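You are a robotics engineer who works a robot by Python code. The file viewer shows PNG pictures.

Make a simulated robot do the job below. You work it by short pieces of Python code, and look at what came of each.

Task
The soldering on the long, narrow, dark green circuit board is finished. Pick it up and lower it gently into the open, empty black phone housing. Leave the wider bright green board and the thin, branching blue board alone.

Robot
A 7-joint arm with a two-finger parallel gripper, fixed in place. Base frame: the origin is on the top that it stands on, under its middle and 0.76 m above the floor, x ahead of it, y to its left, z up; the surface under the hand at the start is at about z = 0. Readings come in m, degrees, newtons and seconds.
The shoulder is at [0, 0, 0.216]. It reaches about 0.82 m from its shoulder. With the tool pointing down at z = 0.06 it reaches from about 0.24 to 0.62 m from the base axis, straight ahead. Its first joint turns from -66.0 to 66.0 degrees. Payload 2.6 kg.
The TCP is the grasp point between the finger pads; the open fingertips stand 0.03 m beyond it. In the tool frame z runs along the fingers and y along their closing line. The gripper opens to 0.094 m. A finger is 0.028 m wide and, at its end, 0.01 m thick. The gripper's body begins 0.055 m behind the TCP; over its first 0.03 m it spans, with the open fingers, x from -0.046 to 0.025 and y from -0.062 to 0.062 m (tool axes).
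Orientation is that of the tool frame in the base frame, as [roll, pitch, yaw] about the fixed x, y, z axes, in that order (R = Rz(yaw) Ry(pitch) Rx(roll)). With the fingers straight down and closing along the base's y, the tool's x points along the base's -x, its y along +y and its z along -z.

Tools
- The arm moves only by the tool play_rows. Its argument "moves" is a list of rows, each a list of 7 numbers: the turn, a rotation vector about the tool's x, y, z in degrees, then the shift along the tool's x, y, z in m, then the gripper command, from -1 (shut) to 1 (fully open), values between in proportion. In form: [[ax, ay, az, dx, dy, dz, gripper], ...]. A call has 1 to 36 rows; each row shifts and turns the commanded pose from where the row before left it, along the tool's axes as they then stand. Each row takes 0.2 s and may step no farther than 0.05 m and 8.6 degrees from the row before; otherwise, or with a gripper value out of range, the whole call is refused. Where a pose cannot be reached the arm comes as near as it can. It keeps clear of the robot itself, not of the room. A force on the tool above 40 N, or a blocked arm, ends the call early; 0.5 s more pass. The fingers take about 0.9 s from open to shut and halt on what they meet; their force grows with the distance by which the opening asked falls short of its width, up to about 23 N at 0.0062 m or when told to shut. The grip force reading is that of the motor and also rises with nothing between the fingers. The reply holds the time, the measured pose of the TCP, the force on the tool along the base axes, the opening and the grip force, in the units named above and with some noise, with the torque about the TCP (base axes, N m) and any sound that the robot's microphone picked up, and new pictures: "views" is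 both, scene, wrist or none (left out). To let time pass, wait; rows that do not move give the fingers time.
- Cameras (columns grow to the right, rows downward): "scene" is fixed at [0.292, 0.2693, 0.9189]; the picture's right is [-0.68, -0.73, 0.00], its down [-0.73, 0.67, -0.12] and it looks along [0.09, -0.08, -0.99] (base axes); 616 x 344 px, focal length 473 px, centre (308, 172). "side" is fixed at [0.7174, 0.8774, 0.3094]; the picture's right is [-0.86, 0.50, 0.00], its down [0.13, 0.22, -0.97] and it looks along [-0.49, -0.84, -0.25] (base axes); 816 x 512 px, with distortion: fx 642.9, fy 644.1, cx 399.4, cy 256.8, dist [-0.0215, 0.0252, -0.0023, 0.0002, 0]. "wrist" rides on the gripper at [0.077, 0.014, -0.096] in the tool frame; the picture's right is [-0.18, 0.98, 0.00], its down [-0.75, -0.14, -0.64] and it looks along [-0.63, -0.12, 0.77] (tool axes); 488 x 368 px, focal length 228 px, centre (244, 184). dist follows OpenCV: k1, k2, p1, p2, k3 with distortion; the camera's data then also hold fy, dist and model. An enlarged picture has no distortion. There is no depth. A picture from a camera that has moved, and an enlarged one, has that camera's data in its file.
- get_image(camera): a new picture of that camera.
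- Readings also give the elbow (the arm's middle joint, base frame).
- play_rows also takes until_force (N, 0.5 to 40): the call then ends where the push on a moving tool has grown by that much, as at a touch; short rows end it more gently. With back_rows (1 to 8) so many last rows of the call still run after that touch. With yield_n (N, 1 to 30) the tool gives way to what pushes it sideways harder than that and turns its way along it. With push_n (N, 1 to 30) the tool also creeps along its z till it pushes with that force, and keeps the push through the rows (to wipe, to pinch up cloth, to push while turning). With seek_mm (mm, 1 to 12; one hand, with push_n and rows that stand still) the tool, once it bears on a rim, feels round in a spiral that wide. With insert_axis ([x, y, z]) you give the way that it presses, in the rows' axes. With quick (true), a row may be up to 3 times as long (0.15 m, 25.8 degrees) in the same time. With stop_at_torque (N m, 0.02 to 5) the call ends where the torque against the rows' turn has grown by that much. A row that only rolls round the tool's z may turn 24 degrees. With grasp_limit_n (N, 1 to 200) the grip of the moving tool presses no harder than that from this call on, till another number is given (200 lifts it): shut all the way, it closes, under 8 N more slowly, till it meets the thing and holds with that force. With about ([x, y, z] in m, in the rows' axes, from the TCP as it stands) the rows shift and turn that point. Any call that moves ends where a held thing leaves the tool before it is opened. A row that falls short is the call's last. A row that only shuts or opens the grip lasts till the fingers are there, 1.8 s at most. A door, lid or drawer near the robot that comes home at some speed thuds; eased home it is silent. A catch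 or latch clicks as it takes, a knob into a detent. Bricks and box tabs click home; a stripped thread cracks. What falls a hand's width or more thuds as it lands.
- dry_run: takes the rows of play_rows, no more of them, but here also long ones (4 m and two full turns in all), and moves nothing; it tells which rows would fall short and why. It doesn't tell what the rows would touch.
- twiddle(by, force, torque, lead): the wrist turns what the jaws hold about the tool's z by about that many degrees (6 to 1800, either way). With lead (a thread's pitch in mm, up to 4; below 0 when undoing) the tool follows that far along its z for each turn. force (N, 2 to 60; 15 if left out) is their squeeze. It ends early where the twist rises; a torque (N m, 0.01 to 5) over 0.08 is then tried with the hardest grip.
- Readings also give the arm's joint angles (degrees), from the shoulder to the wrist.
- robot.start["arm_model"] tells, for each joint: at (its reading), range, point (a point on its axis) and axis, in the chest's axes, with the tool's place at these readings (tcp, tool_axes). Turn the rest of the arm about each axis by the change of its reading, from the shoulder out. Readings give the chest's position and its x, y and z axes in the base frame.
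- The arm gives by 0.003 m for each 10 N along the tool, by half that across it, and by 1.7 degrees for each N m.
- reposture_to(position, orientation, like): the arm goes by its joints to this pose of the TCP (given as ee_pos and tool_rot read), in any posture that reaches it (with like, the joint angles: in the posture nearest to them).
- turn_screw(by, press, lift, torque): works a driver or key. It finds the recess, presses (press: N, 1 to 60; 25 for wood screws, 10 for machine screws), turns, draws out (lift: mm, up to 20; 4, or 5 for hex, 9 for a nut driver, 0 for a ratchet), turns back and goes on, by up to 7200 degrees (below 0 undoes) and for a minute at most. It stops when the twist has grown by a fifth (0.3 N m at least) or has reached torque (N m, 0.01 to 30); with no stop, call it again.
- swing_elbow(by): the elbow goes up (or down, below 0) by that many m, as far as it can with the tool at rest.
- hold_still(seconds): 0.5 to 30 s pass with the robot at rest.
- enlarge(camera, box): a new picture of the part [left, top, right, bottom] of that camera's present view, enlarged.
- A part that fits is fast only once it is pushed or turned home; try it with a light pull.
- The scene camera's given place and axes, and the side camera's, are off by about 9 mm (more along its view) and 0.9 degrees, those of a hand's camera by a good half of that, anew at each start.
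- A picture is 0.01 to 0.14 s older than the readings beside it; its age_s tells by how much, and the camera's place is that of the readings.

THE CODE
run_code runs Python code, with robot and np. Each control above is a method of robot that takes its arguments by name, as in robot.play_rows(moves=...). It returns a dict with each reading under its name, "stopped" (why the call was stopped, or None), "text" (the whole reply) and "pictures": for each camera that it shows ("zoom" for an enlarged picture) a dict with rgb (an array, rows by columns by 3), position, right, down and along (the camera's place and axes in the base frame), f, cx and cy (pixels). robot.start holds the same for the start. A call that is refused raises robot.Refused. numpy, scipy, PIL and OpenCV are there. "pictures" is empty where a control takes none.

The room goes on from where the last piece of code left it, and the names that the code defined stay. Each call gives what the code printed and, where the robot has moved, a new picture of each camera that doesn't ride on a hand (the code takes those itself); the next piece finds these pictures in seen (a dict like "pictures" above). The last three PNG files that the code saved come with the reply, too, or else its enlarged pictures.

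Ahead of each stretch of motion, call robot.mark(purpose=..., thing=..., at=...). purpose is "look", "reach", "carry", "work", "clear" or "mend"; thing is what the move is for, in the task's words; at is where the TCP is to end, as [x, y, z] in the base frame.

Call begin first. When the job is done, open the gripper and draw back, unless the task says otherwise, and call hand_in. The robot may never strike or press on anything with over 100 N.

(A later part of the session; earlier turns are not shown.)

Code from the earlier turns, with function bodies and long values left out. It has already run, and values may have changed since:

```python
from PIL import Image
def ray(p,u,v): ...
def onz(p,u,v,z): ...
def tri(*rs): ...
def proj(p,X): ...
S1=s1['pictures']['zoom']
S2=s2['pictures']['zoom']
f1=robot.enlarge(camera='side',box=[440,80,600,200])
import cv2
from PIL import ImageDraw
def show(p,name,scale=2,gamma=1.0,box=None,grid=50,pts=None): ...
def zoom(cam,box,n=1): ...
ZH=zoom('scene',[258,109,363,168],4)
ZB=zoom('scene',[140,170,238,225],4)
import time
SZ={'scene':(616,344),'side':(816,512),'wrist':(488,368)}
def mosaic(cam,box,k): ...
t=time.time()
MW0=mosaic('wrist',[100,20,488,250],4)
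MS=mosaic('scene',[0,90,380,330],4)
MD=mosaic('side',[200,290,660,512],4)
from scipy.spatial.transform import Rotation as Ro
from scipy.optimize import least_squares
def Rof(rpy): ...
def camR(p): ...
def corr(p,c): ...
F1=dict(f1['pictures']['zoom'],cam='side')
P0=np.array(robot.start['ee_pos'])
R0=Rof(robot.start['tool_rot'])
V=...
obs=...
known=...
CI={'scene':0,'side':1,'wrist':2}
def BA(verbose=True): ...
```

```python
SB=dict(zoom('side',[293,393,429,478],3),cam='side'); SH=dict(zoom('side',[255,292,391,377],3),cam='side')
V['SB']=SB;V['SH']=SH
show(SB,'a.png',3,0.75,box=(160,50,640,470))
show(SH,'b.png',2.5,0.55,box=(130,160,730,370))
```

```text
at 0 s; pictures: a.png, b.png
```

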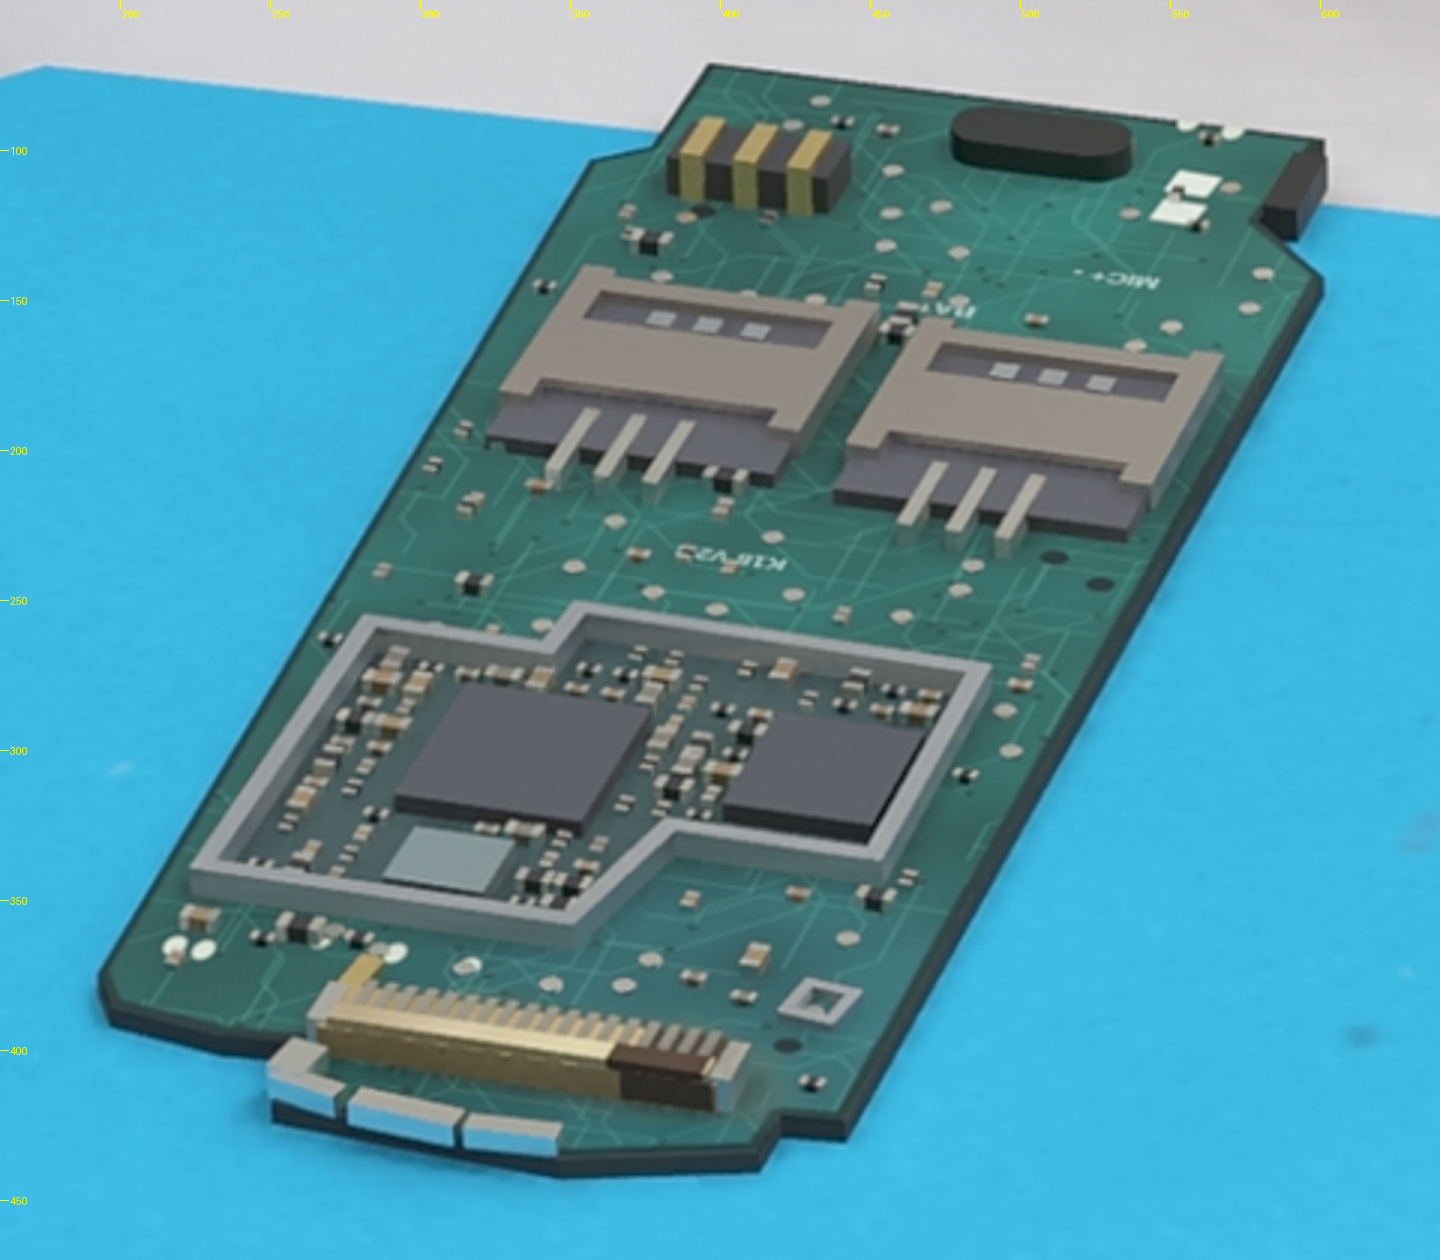

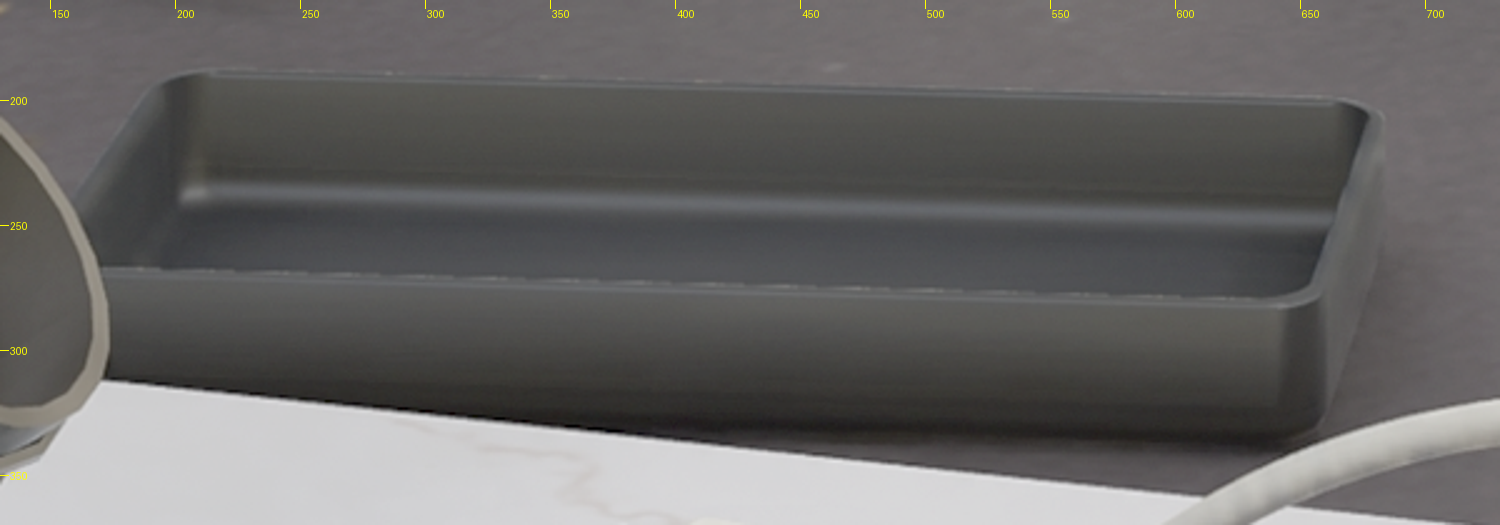

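```python
zb=lambda x,y:(120+x/3,70+y/3); sb=lambda x,y:(160+x/3,50+y/3); zh=lambda x,y:(150+x/3,y/3); sh=lambda x,y:(130+x/2.5,160+y/2.5)
for i,(a,b) in enumerate([((622,438),(1054,557)),((601,467),(1099,584)),((177,428),(787,1045)),((1052,198),(821,101)),((916,473),(1263,273)),((878,475),(1249,308)),((439,464),(1011,750)),((266,431),(848,938)),((564,210),(574,567))]):
    obs[f'd{i}']={'ZB':zb(*a),'SB':sb(*b)}
obs['mI']={'ZB':zb(371,46),'SB':sb(121,769)}
Vc,PT,zm,C,D=BA()
zbt=np.mean([PT[f'd{i}'][2] for i in range(9)]);print('board top above mat',zbt-zm)
OUT=[(1089,128),(990,124),(974,97),(181,99),(154,116),(140,208),(93,207),(70,290),(69,350),(94,437),(124,440),(124,469),(928,503),(974,456),(976,476),(1036,478),(1071,469)]
BO=np.array([onz(Vc['ZB'],*zb(*q),zbt) for q in OUT]);print(BO)
ang=lambda v:np.degrees(np.arctan2(v[1],v[0]))
print('edges',ang(BO[3]-BO[2]),ang(BO[11]-BO[12]))
print('coil',tri(ray(Vc['S'],786,207),ray(Vc['D'],292,180)))
print('rim',tri(ray(Vc['ZH'],*zh(318,1005)),ray(Vc['SH'],*sh(1312,302))),tri(ray(Vc['ZH'],*zh(728,950)),ray(Vc['SH'],*sh(1372,104))),tri(ray(Vc['ZH'],*zh(592,12)),ray(Vc['SH'],*sh(180,74))))
```

```text
cost 29.731608637236874 zmat 0.008986448460060675 0.0015319809395505028
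[[ 0.0005  0.0032  0.0045]
 [-0.0021  0.0027  0.0063]
 [ 0.0044 -0.0004 -0.0006]] [[-0.6972 -0.3055  0.2697]
 [ 0.5037 -0.1265  0.1214]
 [ 0.3919  0.5834 -0.2558]]
mA [0.3541 0.5058 0.0091] [0.0012 0.0013 0.0015] [('W', [0.2, -0.6]), ('S', [0.6, -0.0]), ('D', [-0.4, 0.8])]
mB [0.3961 0.551  0.0089] [0.0014 0.0016 0.0015] [('W', [-0.4, 1.1]), ('S', [-0.4, 1.0]), ('D', [0.2, -0.5])]
mC [0.3945 0.5604 0.009 ] [0.0014 0.0016 0.0015] [('W', [0.4, -0.3]), ('S', [-0.2, 0.3]), ('D', [-0.4, -0.2])]
mD [0.3437 0.5549 0.009 ] [0.0013 0.0016 0.0015] [('W', [0.2, -0.6]), ('S', [-0.3, -0.6]), ('D', [-0.1, -0.0])]
mE [0.3737 0.5361 0.009 ] [0.0013 0.0015 0.0015] [('W', [0.0, -0.2]), ('S', [-0.2, -1.5]), ('D', [0.4, -0.1])]
mF [0.4955 0.3325 0.009 ] [0.0017 0.0012 0.0015] [('W', [-1.1, 1.9]), ('S', [-0.1, 0.7]), ('D', [0.4, 0.4])]
mG [0.3026 0.5117 0.0089] [0.001  0.0013 0.0015] [('W', [1.1, -0.4]), ('S', [0.1, -1.0]), ('D', [-0.3, -0.4])]
mH [0.5141 0.7145 0.009 ] [0.0024 0.0028 0.0015] [('W', [-2.1, -0.2]), ('S', [-1.0, 1.9])]
bend1 [0.4631 0.355  0.0103] [0.0015 0.0011 0.0015] [('W', [-0.4, 0.8]), ('S', [0.1, 0.2]), ('D', [0.3, 0.3])]
probe [0.2855 0.1718 0.009 ] [0.001  0.0014 0.0016] [('W', [-0.5, 1.1]), ('S', [0.1, -0.2]), ('D', [1.1, 0.6])]
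usb1 [0.2706 0.2168 0.0053] [0.0009 0.0012 0.0016] [('W', [-0.2, -0.5]), ('S', [-0.3, 2.2]), ('D', [-1.7, -0.1])]
usb2 [0.4517 0.2213 0.0113] [0.0015 0.0013 0.0015] [('W', [0.1, 1.0]), ('S', [0.5, 0.2]), ('D', [0.2, 0.3])]
sheet [0.471  0.1598 0.0081] [0.0018 0.0017 0.0022] [('W', [-0.7, -0.3]), ('S', [-0.7, 0.1])]
iron [0.5224 0.5956 0.0193] [0.0022 0.0021 0.0021] [('W', [0.5, -0.2]), ('S', [0.2, -0.6])]
knob [0.3445 0.3451 0.0475] [0.0009 0.0008 0.0013] [('W', [-0.7, 0.4]), ('S', [-0.4, 0.3]), ('D', [0.3, 0.2])]
jack [0.313  0.4081 0.0359] [0.0008 0.0008 0.0013] [('W', [0.4, 0.3]), ('S', [0.6, -0.8]), ('D', [0.4, 0.1])]
sd [0.4176 0.0668 0.0072] [0.0016 0.0021 0.0017] [('W', [2.0, -2.5]), ('S', [0.5, -1.4]), ('D', [-0.2, -1.3])]
wire [0.4685 0.65   0.0104] [0.0021 0.0024 0.0022] [('W', [0.9, -0.5]), ('S', [0.2, -1.4])]
d0 [0.472  0.411  0.0105] [0.0016 0.0012 0.0015] [('ZB', [-0.0, -0.0]), ('SB', [0.0, 0.0])]
d1 [0.4713 0.4145 0.0105] [0.0016 0.0012 0.0015] [('ZB', [-0.0, -0.2]), ('SB', [0.1, 0.0])]
d2 [0.5037 0.4436 0.0103] [0.0018 0.0014 0.0016] [('ZB', [0.0, 0.2]), ('SB', [-0.1, -0.0])]
d3 [0.4603 0.3626 0.011 ] [0.0015 0.0011 0.0015] [('ZB', [0.0, 0.0]), ('SB', [-0.0, -0.0])]
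d4 [0.4489 0.3913 0.0109] [0.0014 0.0011 0.0015] [('ZB', [-0.0, -0.2]), ('SB', [0.1, 0.0])]
d5 [0.4514 0.3943 0.0109] [0.0014 0.0011 0.0015] [('ZB', [-0.0, -0.2]), ('SB', [0.1, 0.0])]
d6 [0.4827 0.4264 0.0106] [0.0016 0.0013 0.0016] [('ZB', [0.0, 0.1]), ('SB', [-0.0, -0.0])]
d7 [0.4972 0.4372 0.0105] [0.0017 0.0013 0.0016] [('ZB', [0.1, 0.4]), ('SB', [-0.2, -0.0])]
d8 [0.4934 0.3999 0.0107] [0.0017 0.0012 0.0015] [('ZB', [0.0, 0.1]), ('SB', [-0.1, -0.0])]
mI [0.5198 0.4035 0.009 ] [0.0018 0.0013 0.0015] [('ZB', [0.4, 0.5]), ('SB', [-0.3, 0.2])]
[array([-0.3,  0.1]), array([ 0.5, -0.5]), array([1.1, 0.2]), array([0.6, 0.3]), array([-0.8,  0.4]), array([-0.7, -1.9])]
board top above mat 0.0016531898872913196
[[0.4631 0.355  0.0106]
 [0.4704 0.3622 0.0106]
 [0.4735 0.3615 0.0106]
 [0.5288 0.4211 0.0106]
 [0.5293 0.4243 0.0106]
 [0.5232 0.4315 0.0106]
 [0.5266 0.435  0.0106]
 [0.5218 0.4423 0.0106]
 [0.5172 0.4464 0.0106]
 [0.5088 0.4503 0.0106]
 [0.5065 0.4483 0.0106]
 [0.5042 0.4502 0.0106]
 [0.4458 0.3925 0.0106]
 [0.4461 0.3859 0.0106]
 [0.4445 0.3871 0.0106]
 [0.4402 0.3828 0.0106]
 [0.4384 0.3795 0.0106]]
edges 47.175659241819226 44.63565667265013
coil (array([0.5348, 0.3199, 0.0859]), [np.float64(0.00033682902195204855), np.float64(0.00033682902195188006)])
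rim (array([0.3826, 0.2082, 0.0137]), [np.float64(0.00011620483010284684), np.float64(0.00011620483010280166)]) (array([0.3569, 0.1709, 0.0142]), [np.float64(0.0005467152084581537), np.float64(0.0005467152084580813)]) (array([0.4435, 0.1102, 0.014 ]), [np.float64(0.00011348634955870435), np.float64(0.00011348634955877391)])
at 0 s; pictures: none, as the robot has not moved
```

```python
from scipy.spatial.transform import Slerp
def Rt(yaw,pitch=0.0):
    # tool down, its -x toward heading yaw; pitch>0 dips the -x side
    return Ro.from_euler('z',yaw,degrees=True).as_matrix()@Ro.from_euler('y',pitch,degrees=True).as_matrix()@np.diag([-1.,1,-1])
def rows_from(poses,start):
    p,R=start;rows=[]
    for q,Q,g in poses:
        rows.append([float(v) for v in np.r_[np.degrees(Ro.from_matrix(R.T@Q).as_rotvec()),R.T@(q-p),g]]);p,R=q,Q
    return rows
ease=lambda t:t*t*(3-2*t)
def bez(P,t):
    P=[np.array(p,float) for p in P]
    while len(P)>1:P=[a*(1-t)+b*t for a,b in zip(P,P[1:])]
    return P[0]
def path(start,ctrl,Rend,n,g0,g1,rwin=(0,1)):
    sl=Slerp([0,1],Ro.from_matrix([start[1],Rend]));out=[]
    for i in range(1,n+1):
        t=i/n;s=ease(t);r=ease(np.clip((t-rwin[0])/(rwin[1]-rwin[0]),0,1))
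        out.append((bez([start[0]]+ctrl,s),sl(r).as_matrix(),g0+(g1-g0)*min(1,t*2)))
    return out
gw=lambda w:2*w/0.094-1
cmd=(P0.copy(),R0.copy())
yawB=47.2;u=np.array([np.cos(np.radians(yawB)),np.sin(np.radians(yawB)),0]);v=np.array([-u[1],u[0],0])
G=BO[2]+0.005*u+0.0207*v;print(G)
pre=np.r_[G[:2],0.068]
pp=path(cmd,[np.r_[G[:2]-0.02*u[:2],0.19],pre],Rt(yawB),13,1,gw(0.058))
rows=rows_from(pp,cmd);print(np.round(rows,3))
print(robot.dry_run(moves=rows)['text'])
test=[(np.r_[G[:2],0.036],Rt(yawB),0),(np.r_[0.42,0.29,0.14],Rt(5),0),(np.r_[0.39,0.175,0.045],Rt(-35,9),0)]
print(robot.dry_run(moves=rows_from(test,cmd))['text'])
```

```text
[0.4618 0.3793 0.0106]
[[ 0.     0.    -0.795 -0.006  0.001  0.002  0.882]
 [ 0.     0.    -2.213 -0.016  0.002  0.005  0.764]
 [ 0.     0.    -3.373 -0.023  0.002  0.008  0.646]
 [ 0.     0.    -4.275 -0.027  0.001  0.012  0.529]
 [ 0.     0.    -4.92  -0.028 -0.001  0.015  0.411]
 [ 0.     0.    -5.307 -0.026 -0.002  0.018  0.293]
 [ 0.     0.    -5.435 -0.022 -0.004  0.02   0.234]
 [ 0.     0.    -5.307 -0.017 -0.004  0.021  0.234]
 [ 0.     0.    -4.92  -0.012 -0.003  0.021  0.234]
 [ 0.     0.    -4.275 -0.008 -0.002  0.02   0.234]
 [ 0.     0.    -3.373 -0.005 -0.001  0.016  0.234]
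 [ 0.     0.    -2.213 -0.002 -0.     0.011  0.234]
 [ 0.     0.    -0.795 -0.001 -0.     0.004  0.234]]
every row is in reach
every row is in reach
at 0 s; pictures: scene, side
```

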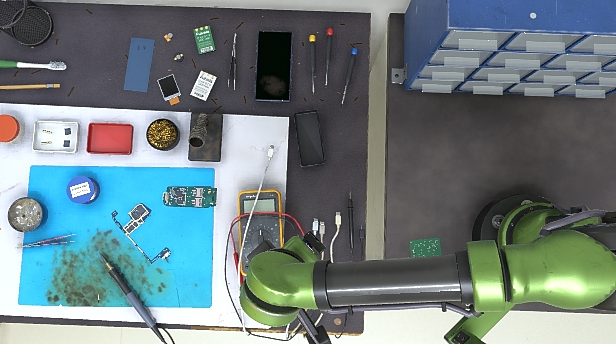

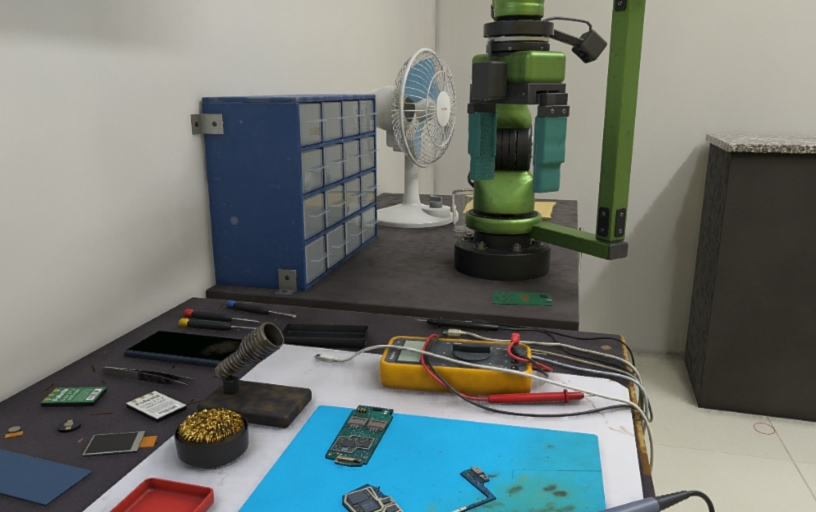

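```python
robot.mark(purpose='reach',thing='long, narrow, dark green circuit board',at=[float(G[0]),float(G[1]),0.038])
r=robot.play_rows(moves=rows);cmd=pp[-1][:2];print(r['text'])
r1=r
W1=mosaic('wrist',[130,110,330,260],6)
D1=dict(zoom('side',[293,353,429,438],2),cam='side')
show(W1,'a.png',1,grid=100,pts=[proj(corr(W1,C[2]),b) for b in BO]);show(D1,'b.png',2,0.8)
```

```text
clock: 3.0
ee_pos: [0.4617, 0.3774, 0.0678]
tool_rot: [180.0, -0.1, -132.7]
force: [0.1, -0.3, -0.3]
wrist_torque: [-0.02, 0.0, 0.0]
gripper_width: 0.0576
grip_force: 0.1
joint angles: [-36.5, 64.3, 8.0, 41.7, -33.5, 88.7, -31.4]
elbow: [0.2296, 0.1757, 0.3257]
joints allow a turn about the tool's z of: [220.0, -150.0]
chest position: [0.001, -0.0003, 0.2168]
chest axes: [[1.0, 0.0, 0.0], [0.0, 1.0, 0.0], [0.0, 0.0, 1.0]]
at 3 s; pictures: scene, side, a.png, b.png
```

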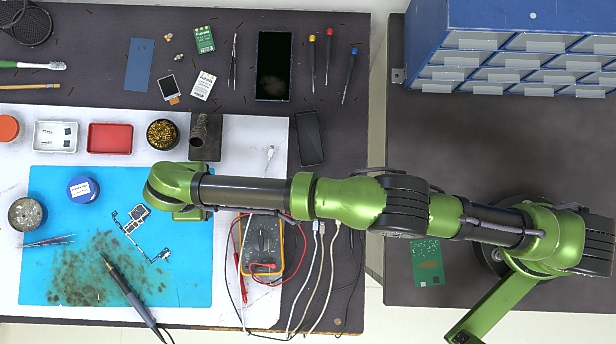

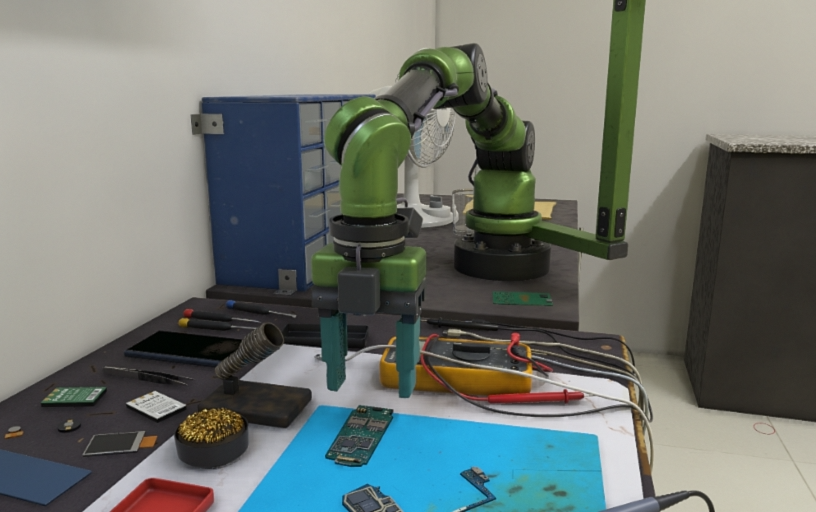

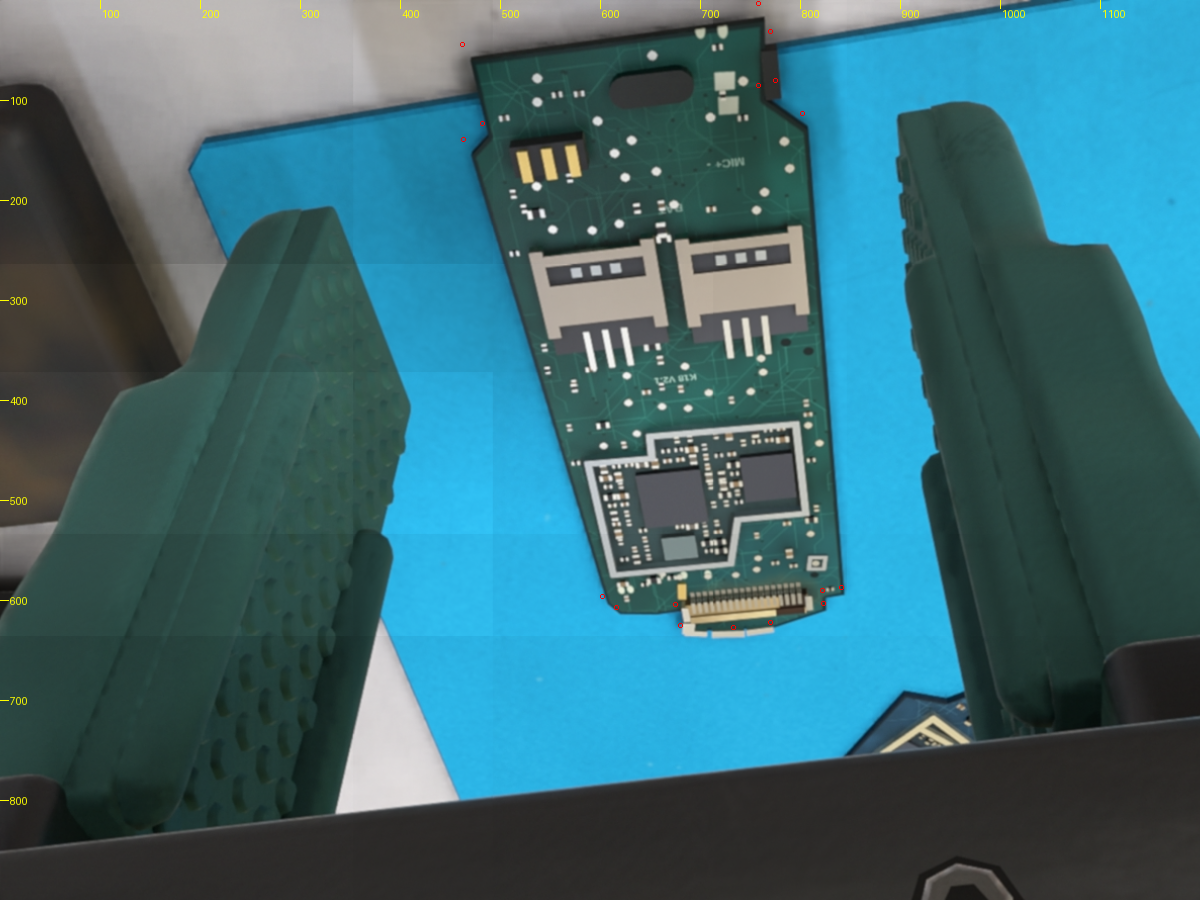

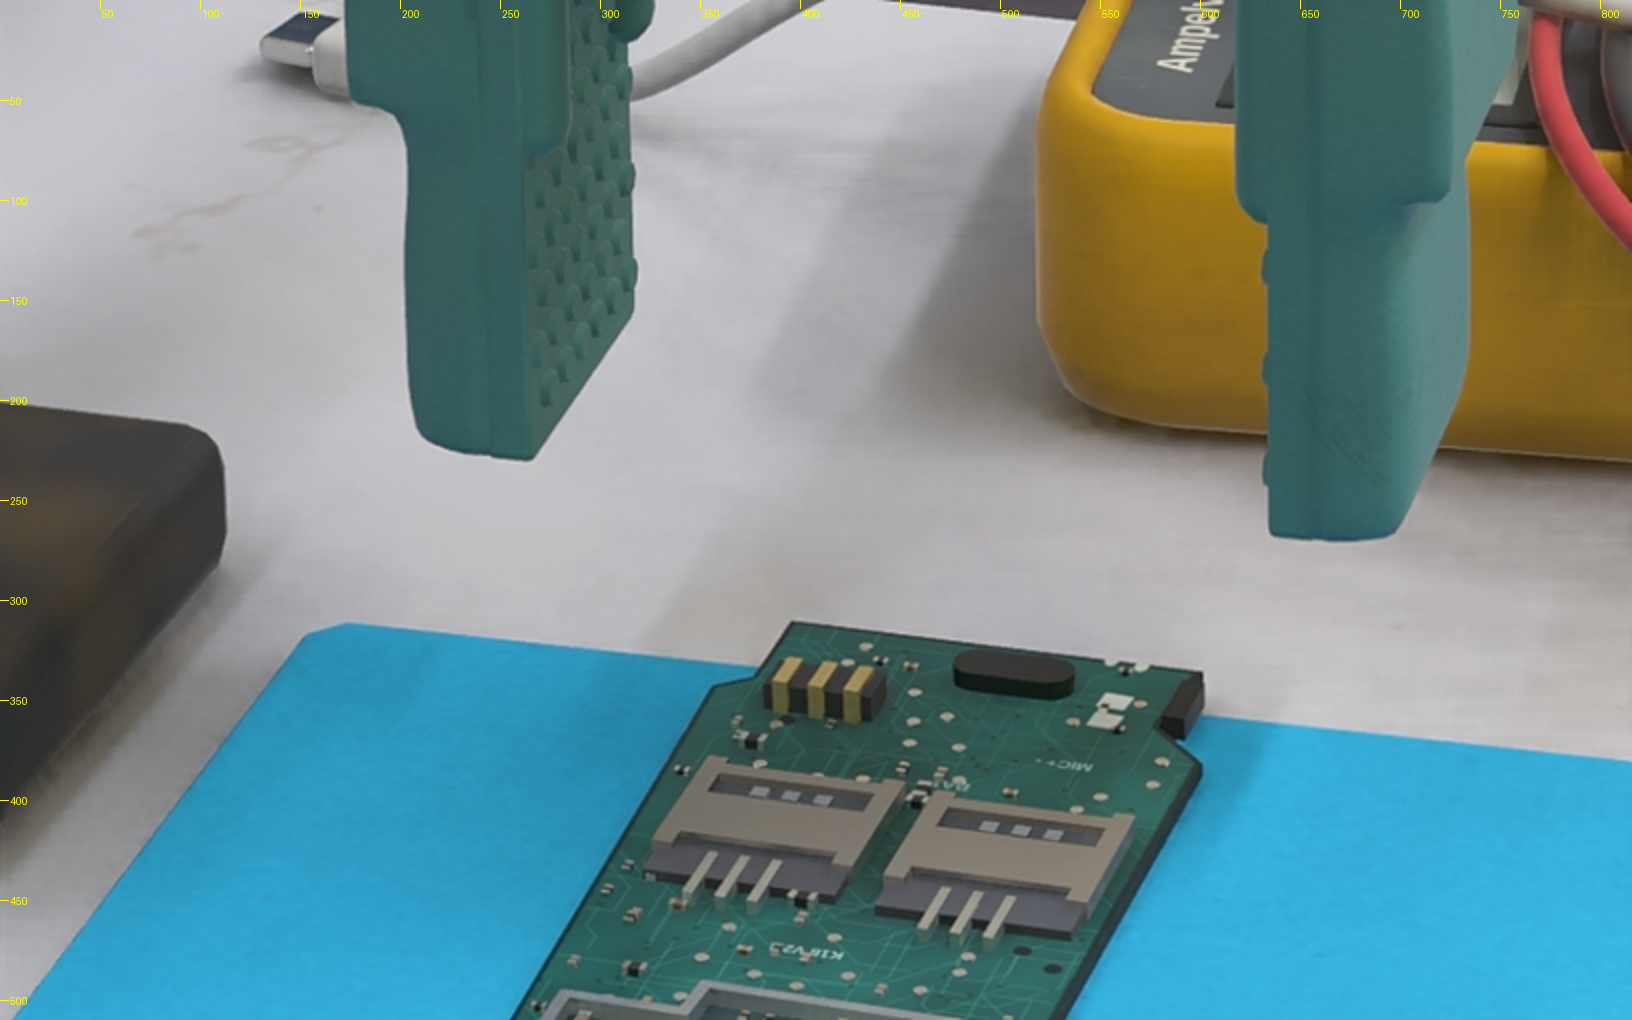

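```python
V['W1']=W1;V['D1']=D1
for n,q in {'d0':(786,342),'d1':(808,351),'d2':(814,582),'d3':(537,78),'d4':(784,141),'d5':(790,168),'d6':(819,443),'d7':(810,534),'d8':(628,403),'mI':(548,518),'mF':(177,146),'bend1':(471,58)}.items(): obs[n]['W1']=q
STOP=[(P0,R0,0.0943),(np.array(r1['ee_pos']),Rof(r1['tool_rot']),r1['gripper_width'])]
VS={'W':0,'F1':0,'W1':1,'D1':1}
# finger corner: view, uv, sign x, sign y
FO=[('W',(232,515),1,-1),('W',(295,640),-1,-1),('W',(843,416),1,1),('F1',(215,428),-1,-1),('F1',(297,421),1,-1),
('W1',(333,207),1,-1),('W1',(410,407),-1,-1),('W1',(898,114),1,1),('D1',(266.5,230.5),-1,-1),('D1',(317,156.5),1,-1),('D1',(635,268),-1,1)]
def BA2(verbose=True):
    names=list(obs);ns=len(STOP)
    X0=np.array([tri(*[ray(V[v],*uv) for v,uv in obs[n].items()])[0] for n in names])
    o0=22+6*ns
    def res(x,det=False):
        C=x[:18].reshape(3,6);zm,zd,hw,dy=x[18:22];E=x[22:o0].reshape(ns,6);X=x[o0:].reshape(-1,3)
        Er=[Ro.from_rotvec(e[3:]).as_matrix() for e in E]
        Vc={}
        for k,p in V.items():
            q=corr(p,C[CI[p['cam']]])
            if p['cam']=='wrist':
                j=VS[k];Pj=STOP[j][0]
                q['position']=Pj+E[j,:3]+Er[j]@(q['position']-Pj)
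                for a in('right','down','along'):q[a]=Er[j]@q[a]
            Vc[k]=q
        r=[];D={}
        for n,Xi in zip(names,X):
            for v,uv in obs[n].items():
                e=proj(Vc[v],Xi)-uv; r+=list(e/(0.5 if v in('ZB','SB') else 1.0)); D[(n,v)]=e
            if n[0]=='m': r.append((Xi[2]-zm)/0.0001)
            if n[0]=='d': r.append((Xi[2]-zd)/0.0001)
        for i,(v,uv,sx,sy) in enumerate(FO):
            j=VS[v];Pj,Rj,w=STOP[j];Xk=Pj+E[j,:3]+Er[j]@Rj@[sx*(0.013+hw),sy*(w/2+dy),0.03]
            e=proj(Vc[v],Xk)-uv; e=e/Vc[v]['f']*((Xk-Vc[v]['position'])@Vc[v]['along']); r+=list(e/0.0003); D[('k',i)]=e*1000
        for i,k in enumerate([1,1,0.55]):
            r+=list(C[i,:3]/(np.array([0.005,0.005,0.008])*k))+list(C[i,3:]/(np.radians(0.55)*k))
        for e in E: r+=list(e[:3]/0.0006)+list(e[3:]/np.radians(0.15))
        r+=[hw/0.002,dy/0.001]
        return (Vc,dict(zip(names,X)),zm,C,D,E,zd,hw,dy) if det else np.array(r)
    s=least_squares(res,np.r_[np.zeros(o0),X0.ravel()],loss='soft_l1',f_scale=2,x_scale=0.001)
    o=res(s.x,True);sd=np.sqrt(np.diag(np.linalg.inv(s.jac.T@s.jac)))
    if verbose:
        print('cost',s.cost,'zmat',o[2],sd[18],'zd,hw,dy',o[6:]);print(o[3][:,:3],np.degrees(o[3][:,3:]));print('E',o[5][:,:3],np.degrees(o[5][:,3:]))
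        for i,n in enumerate(names): print(n,o[1][n],[ (v,np.round(o[4][(n,v)],1).tolist()) for v in obs[n]])
        print([np.round(o[4][('k',i)],1).tolist() for i in range(len(FO))])
    return o
Vc,PT,zm,C,D,E,zbt,hw,dy=BA2()
BO=np.array([onz(Vc['ZB'],*zb(*q),zbt) for q in OUT])
print('edges',ang(BO[3]-BO[2]),ang(BO[11]-BO[12]))
Pn=STOP[1][0]+E[1,:3];Rn=Ro.from_rotvec(E[1,3:]).as_matrix()@STOP[1][1]
print((BO-Pn)@Rn*1000)
for q in [(472,154),(607,601),(808,126),(844,594)]: print((onz(Vc['W1'],*q,zbt)-Pn)@Rn*1000)
show(W1,'a.png',1,grid=100,pts=[proj(Vc['W1'],b) for b in BO])
```

```text
cost 96.60880064693036 zmat 0.00951375957423111 0.0006334685316293722 zd,hw,dy (np.float64(0.011027341750717132), np.float64(0.00043066625569257926), np.float64(0.000691789528195121))
[[ 0.003   0.0024  0.0024]
 [-0.0013 -0.0009  0.0052]
 [ 0.0028 -0.0013 -0.0014]] [[-0.6752 -0.46    0.1342]
 [ 0.2219 -0.2584  0.0943]
 [ 0.2226  0.7733 -0.3235]]
E [[ 0.0003  0.0002  0.0003]
 [-0.0003 -0.0002 -0.0003]] [[-0.0017 -0.0019 -0.0555]
 [-0.0536  0.0318  0.1012]]
mA [0.3541 0.5057 0.0095] [('W', [0.1, -0.4]), ('S', [0.6, 0.0]), ('D', [-0.3, 0.7])]
mB [0.396  0.5511 0.0095] [('W', [-0.6, 1.1]), ('S', [-0.2, 1.1]), ('D', [0.3, -0.2])]
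mC [0.3943 0.5604 0.0095] [('W', [0.1, -0.4]), ('S', [0.1, 0.4]), ('D', [-0.4, 0.2])]
mD [0.3435 0.5548 0.0095] [('W', [0.1, -0.6]), ('S', [-0.2, -0.5]), ('D', [-0.1, 0.1])]
mE [0.3736 0.5361 0.0095] [('W', [-0.1, -0.1]), ('S', [-0.1, -1.4]), ('D', [0.5, 0.0])]
mF [0.4963 0.3324 0.0095] [('W', [-1.0, 2.1]), ('S', [-0.3, 0.7]), ('D', [0.3, -0.9]), ('W1', [0.1, 0.2])]
mG [0.3024 0.5115 0.0095] [('W', [1.4, -0.0]), ('S', [-0.1, -0.8]), ('D', [-0.2, -1.2])]
mH [0.5143 0.7156 0.0095] [('W', [-2.7, -0.6]), ('S', [-1.3, 1.6])]
bend1 [0.4639 0.3551 0.0106] [('W', [-0.0, 1.0]), ('S', [-0.4, 0.3]), ('D', [0.3, 0.2]), ('W1', [-0.1, -0.2])]
probe [0.2862 0.1705 0.0079] [('W', [-0.3, 0.9]), ('S', [0.2, -0.1]), ('D', [0.8, 0.4])]
usb1 [0.2711 0.2157 0.0043] [('W', [-0.1, -0.5]), ('S', [-0.3, 2.2]), ('D', [-1.9, -0.2])]
usb2 [0.4528 0.2207 0.0109] [('W', [0.3, 0.5]), ('S', [0.6, 0.3]), ('D', [-0.0, 0.1])]
sheet [0.4722 0.1591 0.0081] [('W', [-0.6, -0.2]), ('S', [-0.7, 0.1])]
iron [0.5226 0.5962 0.0203] [('W', [0.5, -0.2]), ('S', [0.2, -0.6])]
knob [0.3448 0.3446 0.0474] [('W', [-0.8, 0.6]), ('S', [-0.5, 0.3]), ('D', [0.5, 0.2])]
jack [0.3131 0.4077 0.0359] [('W', [0.1, 0.6]), ('S', [0.6, -0.7]), ('D', [0.7, 0.1])]
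sd [0.4189 0.0656 0.006 ] [('W', [2.8, -3.5]), ('S', [0.7, -1.1]), ('D', [-0.4, -1.5])]
wire [0.4684 0.6505 0.0113] [('W', [0.9, -0.5]), ('S', [0.2, -1.5])]
d0 [0.4726 0.411  0.0109] [('ZB', [-0.1, -0.0]), ('SB', [0.1, -0.3]), ('W1', [-0.3, 0.7])]
d1 [0.4719 0.4144 0.0109] [('ZB', [0.0, -0.3]), ('SB', [0.1, -0.3]), ('W1', [0.3, 0.8])]
d2 [0.5044 0.4439 0.011 ] [('ZB', [-0.8, 0.1]), ('SB', [-0.3, -0.2]), ('W1', [0.9, -4.2])]
d3 [0.461  0.3625 0.0111] [('ZB', [-0.2, 0.1]), ('SB', [0.0, 0.3]), ('W1', [-0.5, -0.6])]
d4 [0.4495 0.3912 0.0111] [('ZB', [0.0, -0.3]), ('SB', [0.0, 0.2]), ('W1', [0.2, -0.3])]
d5 [0.4519 0.3941 0.0111] [('ZB', [0.2, -0.3]), ('SB', [0.2, 0.3]), ('W1', [-0.4, 0.2])]
d6 [0.4832 0.4264 0.011 ] [('ZB', [0.3, -0.1]), ('SB', [-0.0, 0.1]), ('W1', [0.4, 0.5])]
d7 [0.4978 0.4372 0.011 ] [('ZB', [0.3, 0.2]), ('SB', [-0.2, -0.0]), ('W1', [0.4, 0.5])]
d8 [0.4941 0.3999 0.011 ] [('ZB', [0.2, 0.1]), ('SB', [-0.0, 0.1]), ('W1', [-0.0, 0.3])]
mI [0.5206 0.4037 0.0096] [('ZB', [0.0, 0.6]), ('SB', [-0.0, 0.2]), ('W1', [-1.2, -0.1])]
[[1.5, 0.5], [1.3, 1.2], [1.1, 0.7], [0.0, 0.0], [-0.2, 0.0], [-0.8, -1.1], [-0.8, -1.1], [-0.6, -0.9], [-0.1, -0.1], [0.0, 0.0], [-0.2, -0.1]]
edges 47.31693624988278 44.784555108374825
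[[ 14.6912 -16.8555  56.5547]
 [  4.5189 -17.3069  56.5263]
 [  2.8219 -20.0892  56.5221]
 [-78.6917 -20.2091  56.2932]
 [-81.4172 -18.4709  56.2852]
 [-82.5741  -9.0229  56.2798]
 [-87.4062  -9.1443  56.2662]
 [-89.5072  -0.6425  56.2584]
 [-89.4204   5.4987  56.2573]
 [-86.5849  14.397   56.2632]
 [-83.5022  14.7144  56.2718]
 [-83.413   17.6727  56.2714]
 [ -1.0702  21.4358  56.5018]
 [  3.538   16.6654  56.5159]
 [  3.7822  18.704   56.5161]
 [  9.9198  18.9301  56.5333]
 [ 13.4807  18.0263  56.5435]]
[  2.5602 -19.8858  56.5213]
[-77.6925 -19.8639  56.2959]
[-0.9242 21.4006 56.5023]
[-82.8014  17.7059  56.2731]
at 3 s; pictures: a.png
```

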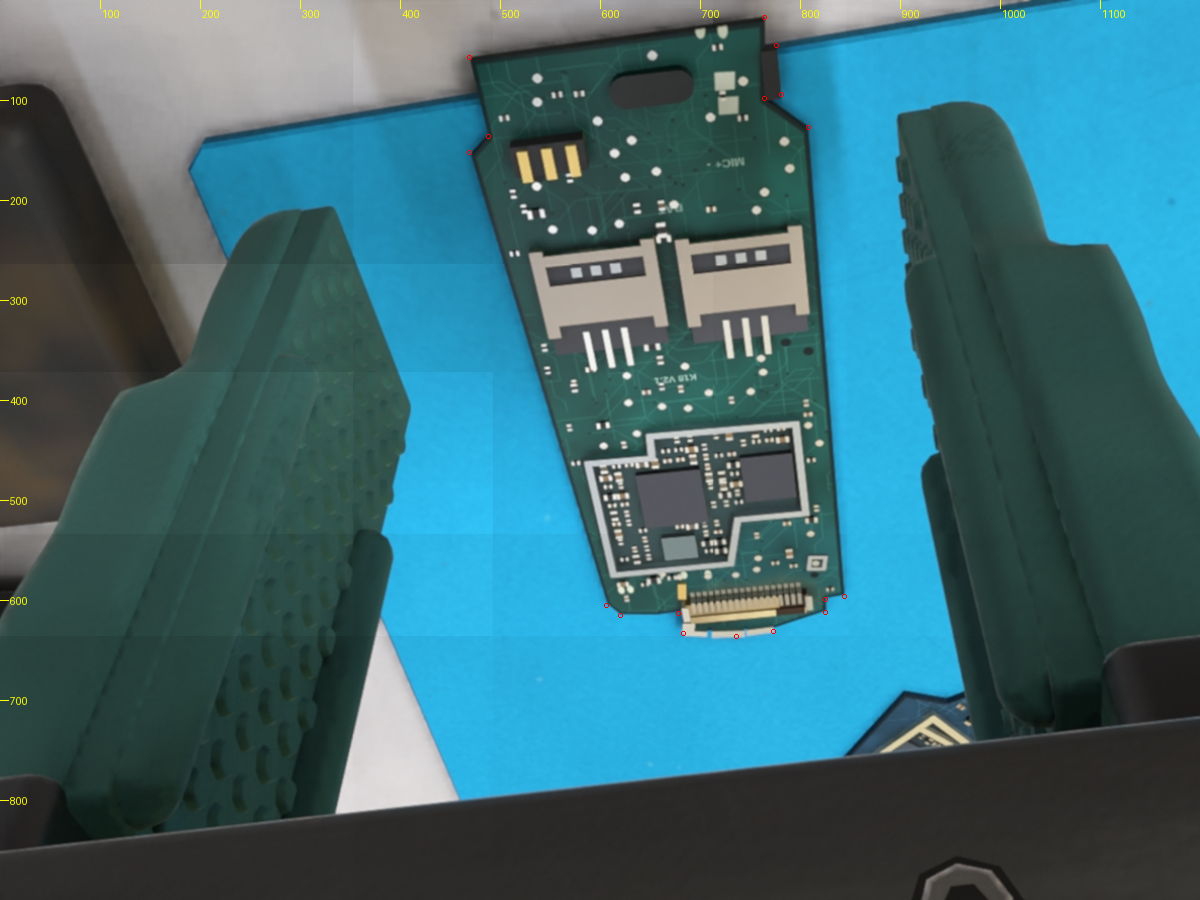

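```python
dz=[3,5,5,5,4,2.2,1.2,0.6]+[0.35]*13
wts=np.array([3,5,5,5,4,2]+[0]*15,float);wts/=wts.sum()
rows=[[0,0,0,float(-0.003*w),float(0.0007*w),d/1000,gw(0.050)] for d,w in zip(dz,wts)]
robot.mark(purpose='reach',thing='long, narrow, dark green circuit board',at=[0.4632,0.3801,0.0395])
r=robot.play_rows(moves=rows,until_force=2.0);print(r['text']);r2=r
W2=mosaic('wrist',[150,110,330,260],6)
D2=dict(zoom('side',[293,383,429,468],2),cam='side')
show(W2,'a.png',1,grid=100);show(D2,'b.png',2,0.8)
```

```text
clock: 7.1
ee_pos: [0.4626, 0.3829, 0.0413]
tool_rot: [180.0, -0.1, -132.7]
force: [-0.3, -0.4, -0.2]
wrist_torque: [0.03, 0.01, 0.01]
gripper_width: 0.0505
grip_force: 0.1
joint angles: [-36.8, 67.6, 8.1, 40.5, -32.9, 86.1, -30.1]
elbow: [0.2358, 0.1802, 0.3097]
joints allow a turn about the tool's z of: [220.0, -150.0]
chest position: [0.001, -0.0003, 0.2168]
chest axes: [[1.0, 0.0, 0.0], [0.0, 1.0, 0.0], [0.0, 0.0, 1.0]]
stopped in row 18: the force on the tool changed by as much as was asked; the commanded pose now lies on the row's line, as far along as the tool got
at 7 s; pictures: scene, side, a.png, b.png
```

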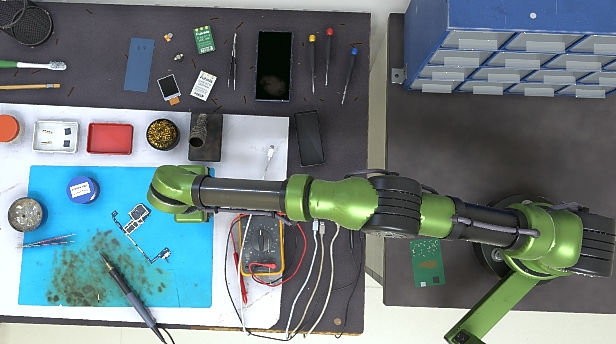

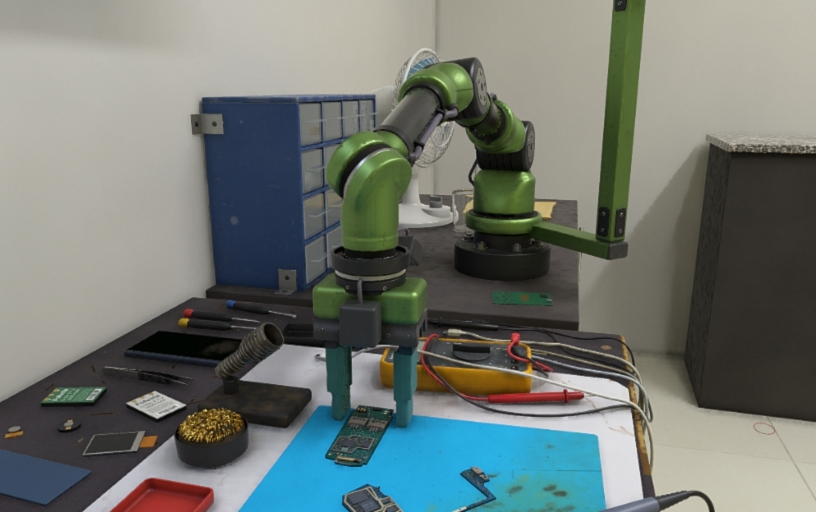

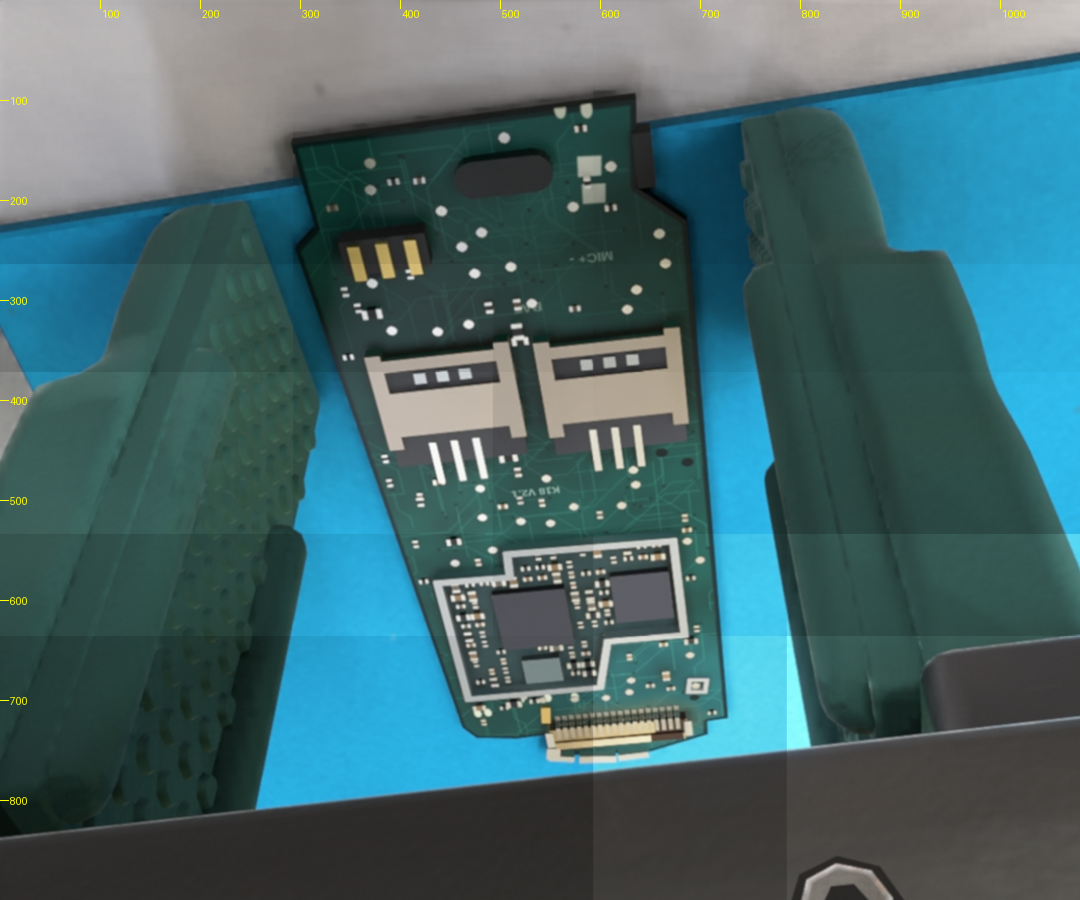

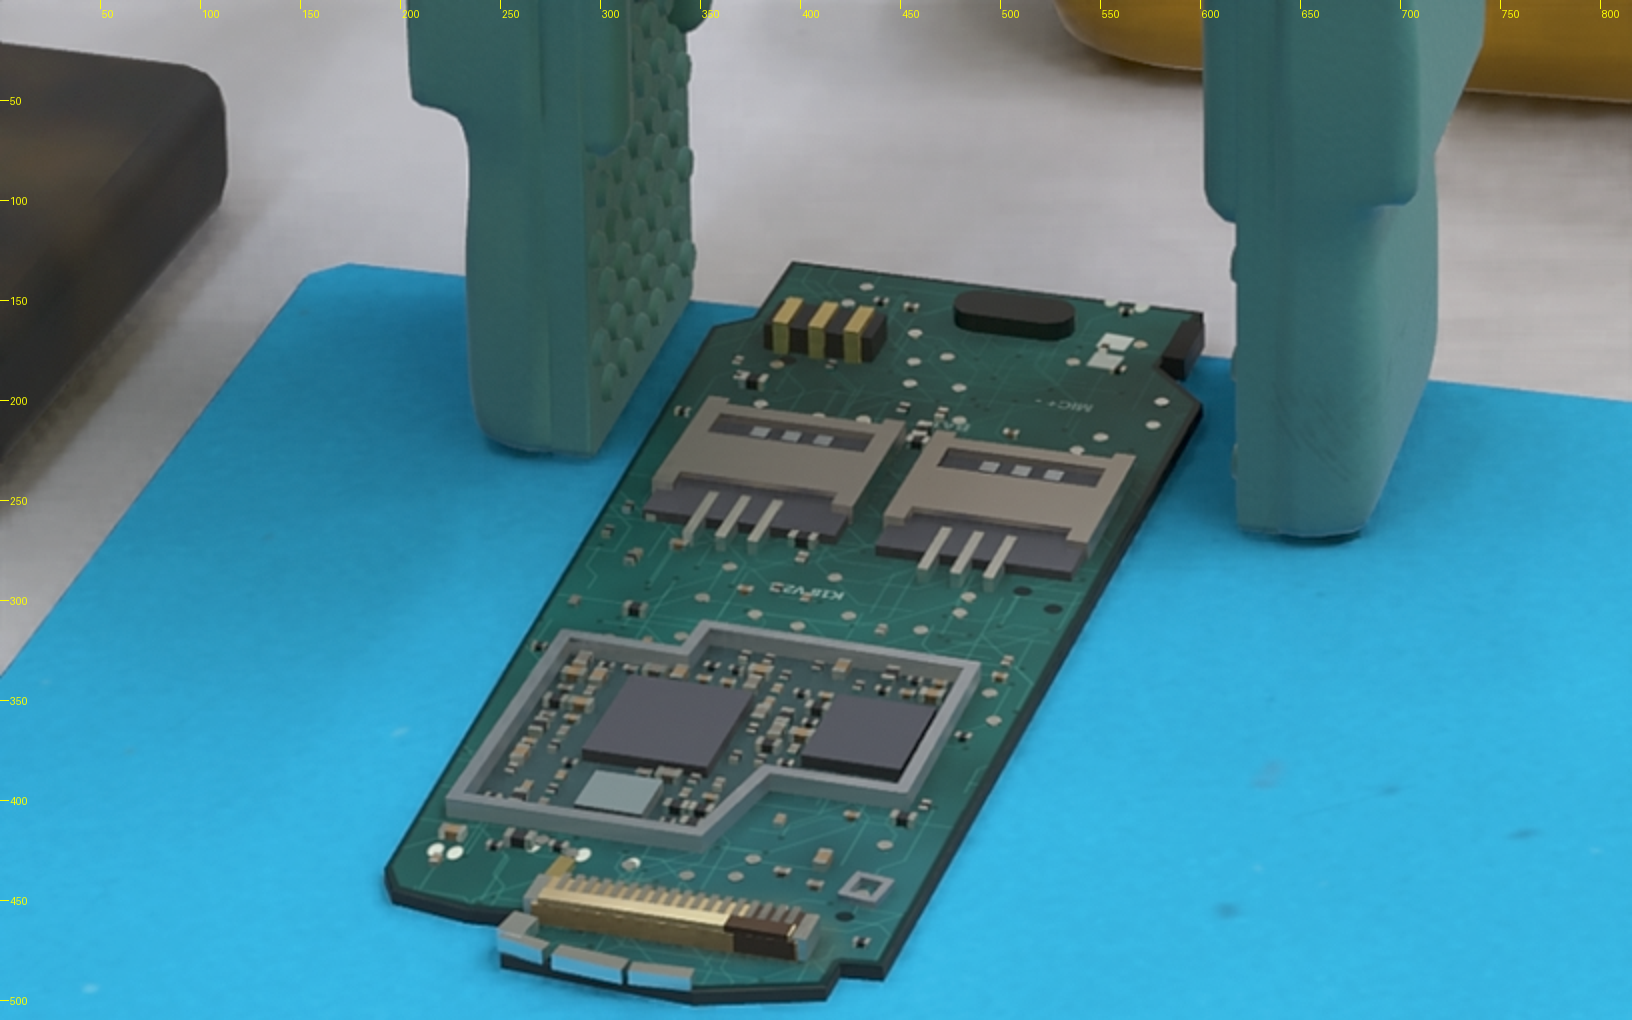

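```python
V['W2']=W2;V['D2']=D2;VS['W2']=VS['D2']=2
STOP.append((np.array(r2['ee_pos']),Rof(r2['tool_rot']),r2['gripper_width']))
for n,q in {'d0':(662,453),'d1':(687,462),'d3':(370,163),'d4':(659,234),'d5':(665,264),'d6':(700,560),'d7':(690,655),'d8':(482,518),'mI':(393,637)}.items(): obs[n]['W2']=q
obs['d2'].pop('W1')
FO+=[('W2',(247,202),1,-1),('W2',(319,403),-1,-1),('W2',(742,120),1,1),('D2',(298,228),-1,-1),('D2',(346,154.5),1,-1),('D2',(619,265),-1,1)]
for k in ['W','W1','W2']:
    Pj,Rj,_=STOP[VS[k]];print(Rj.T@(V[k]['position']-Pj),(Rj.T@camR(V[k])).T.ravel())
for i in range(3):
    p=robot.get_image(camera='wrist')['pictures']['wrist'];print(p['position'],p['along'])
```

```text
[ 0.0779  0.0139 -0.0963] [-0.1838  0.983  -0.     -0.7544 -0.141  -0.6411 -0.6302 -0.1178  0.7674]
[ 0.0757  0.0158 -0.0961] [-0.1848  0.9828  0.0017 -0.7543 -0.1407 -0.6413 -0.63   -0.1198  0.7673]
[ 0.0777  0.0135 -0.0956] [-0.1845  0.9828 -0.     -0.7541 -0.1416 -0.6413 -0.6303 -0.1183  0.7673]
[0.4001 0.3351 0.137 ] [ 0.5135  0.382  -0.7683]
[0.4001 0.3351 0.137 ] [ 0.5135  0.382  -0.7683]
[0.4001 0.3351 0.137 ] [ 0.5135  0.382  -0.7683]
at 7 s; pictures: none, as the robot has not moved
```

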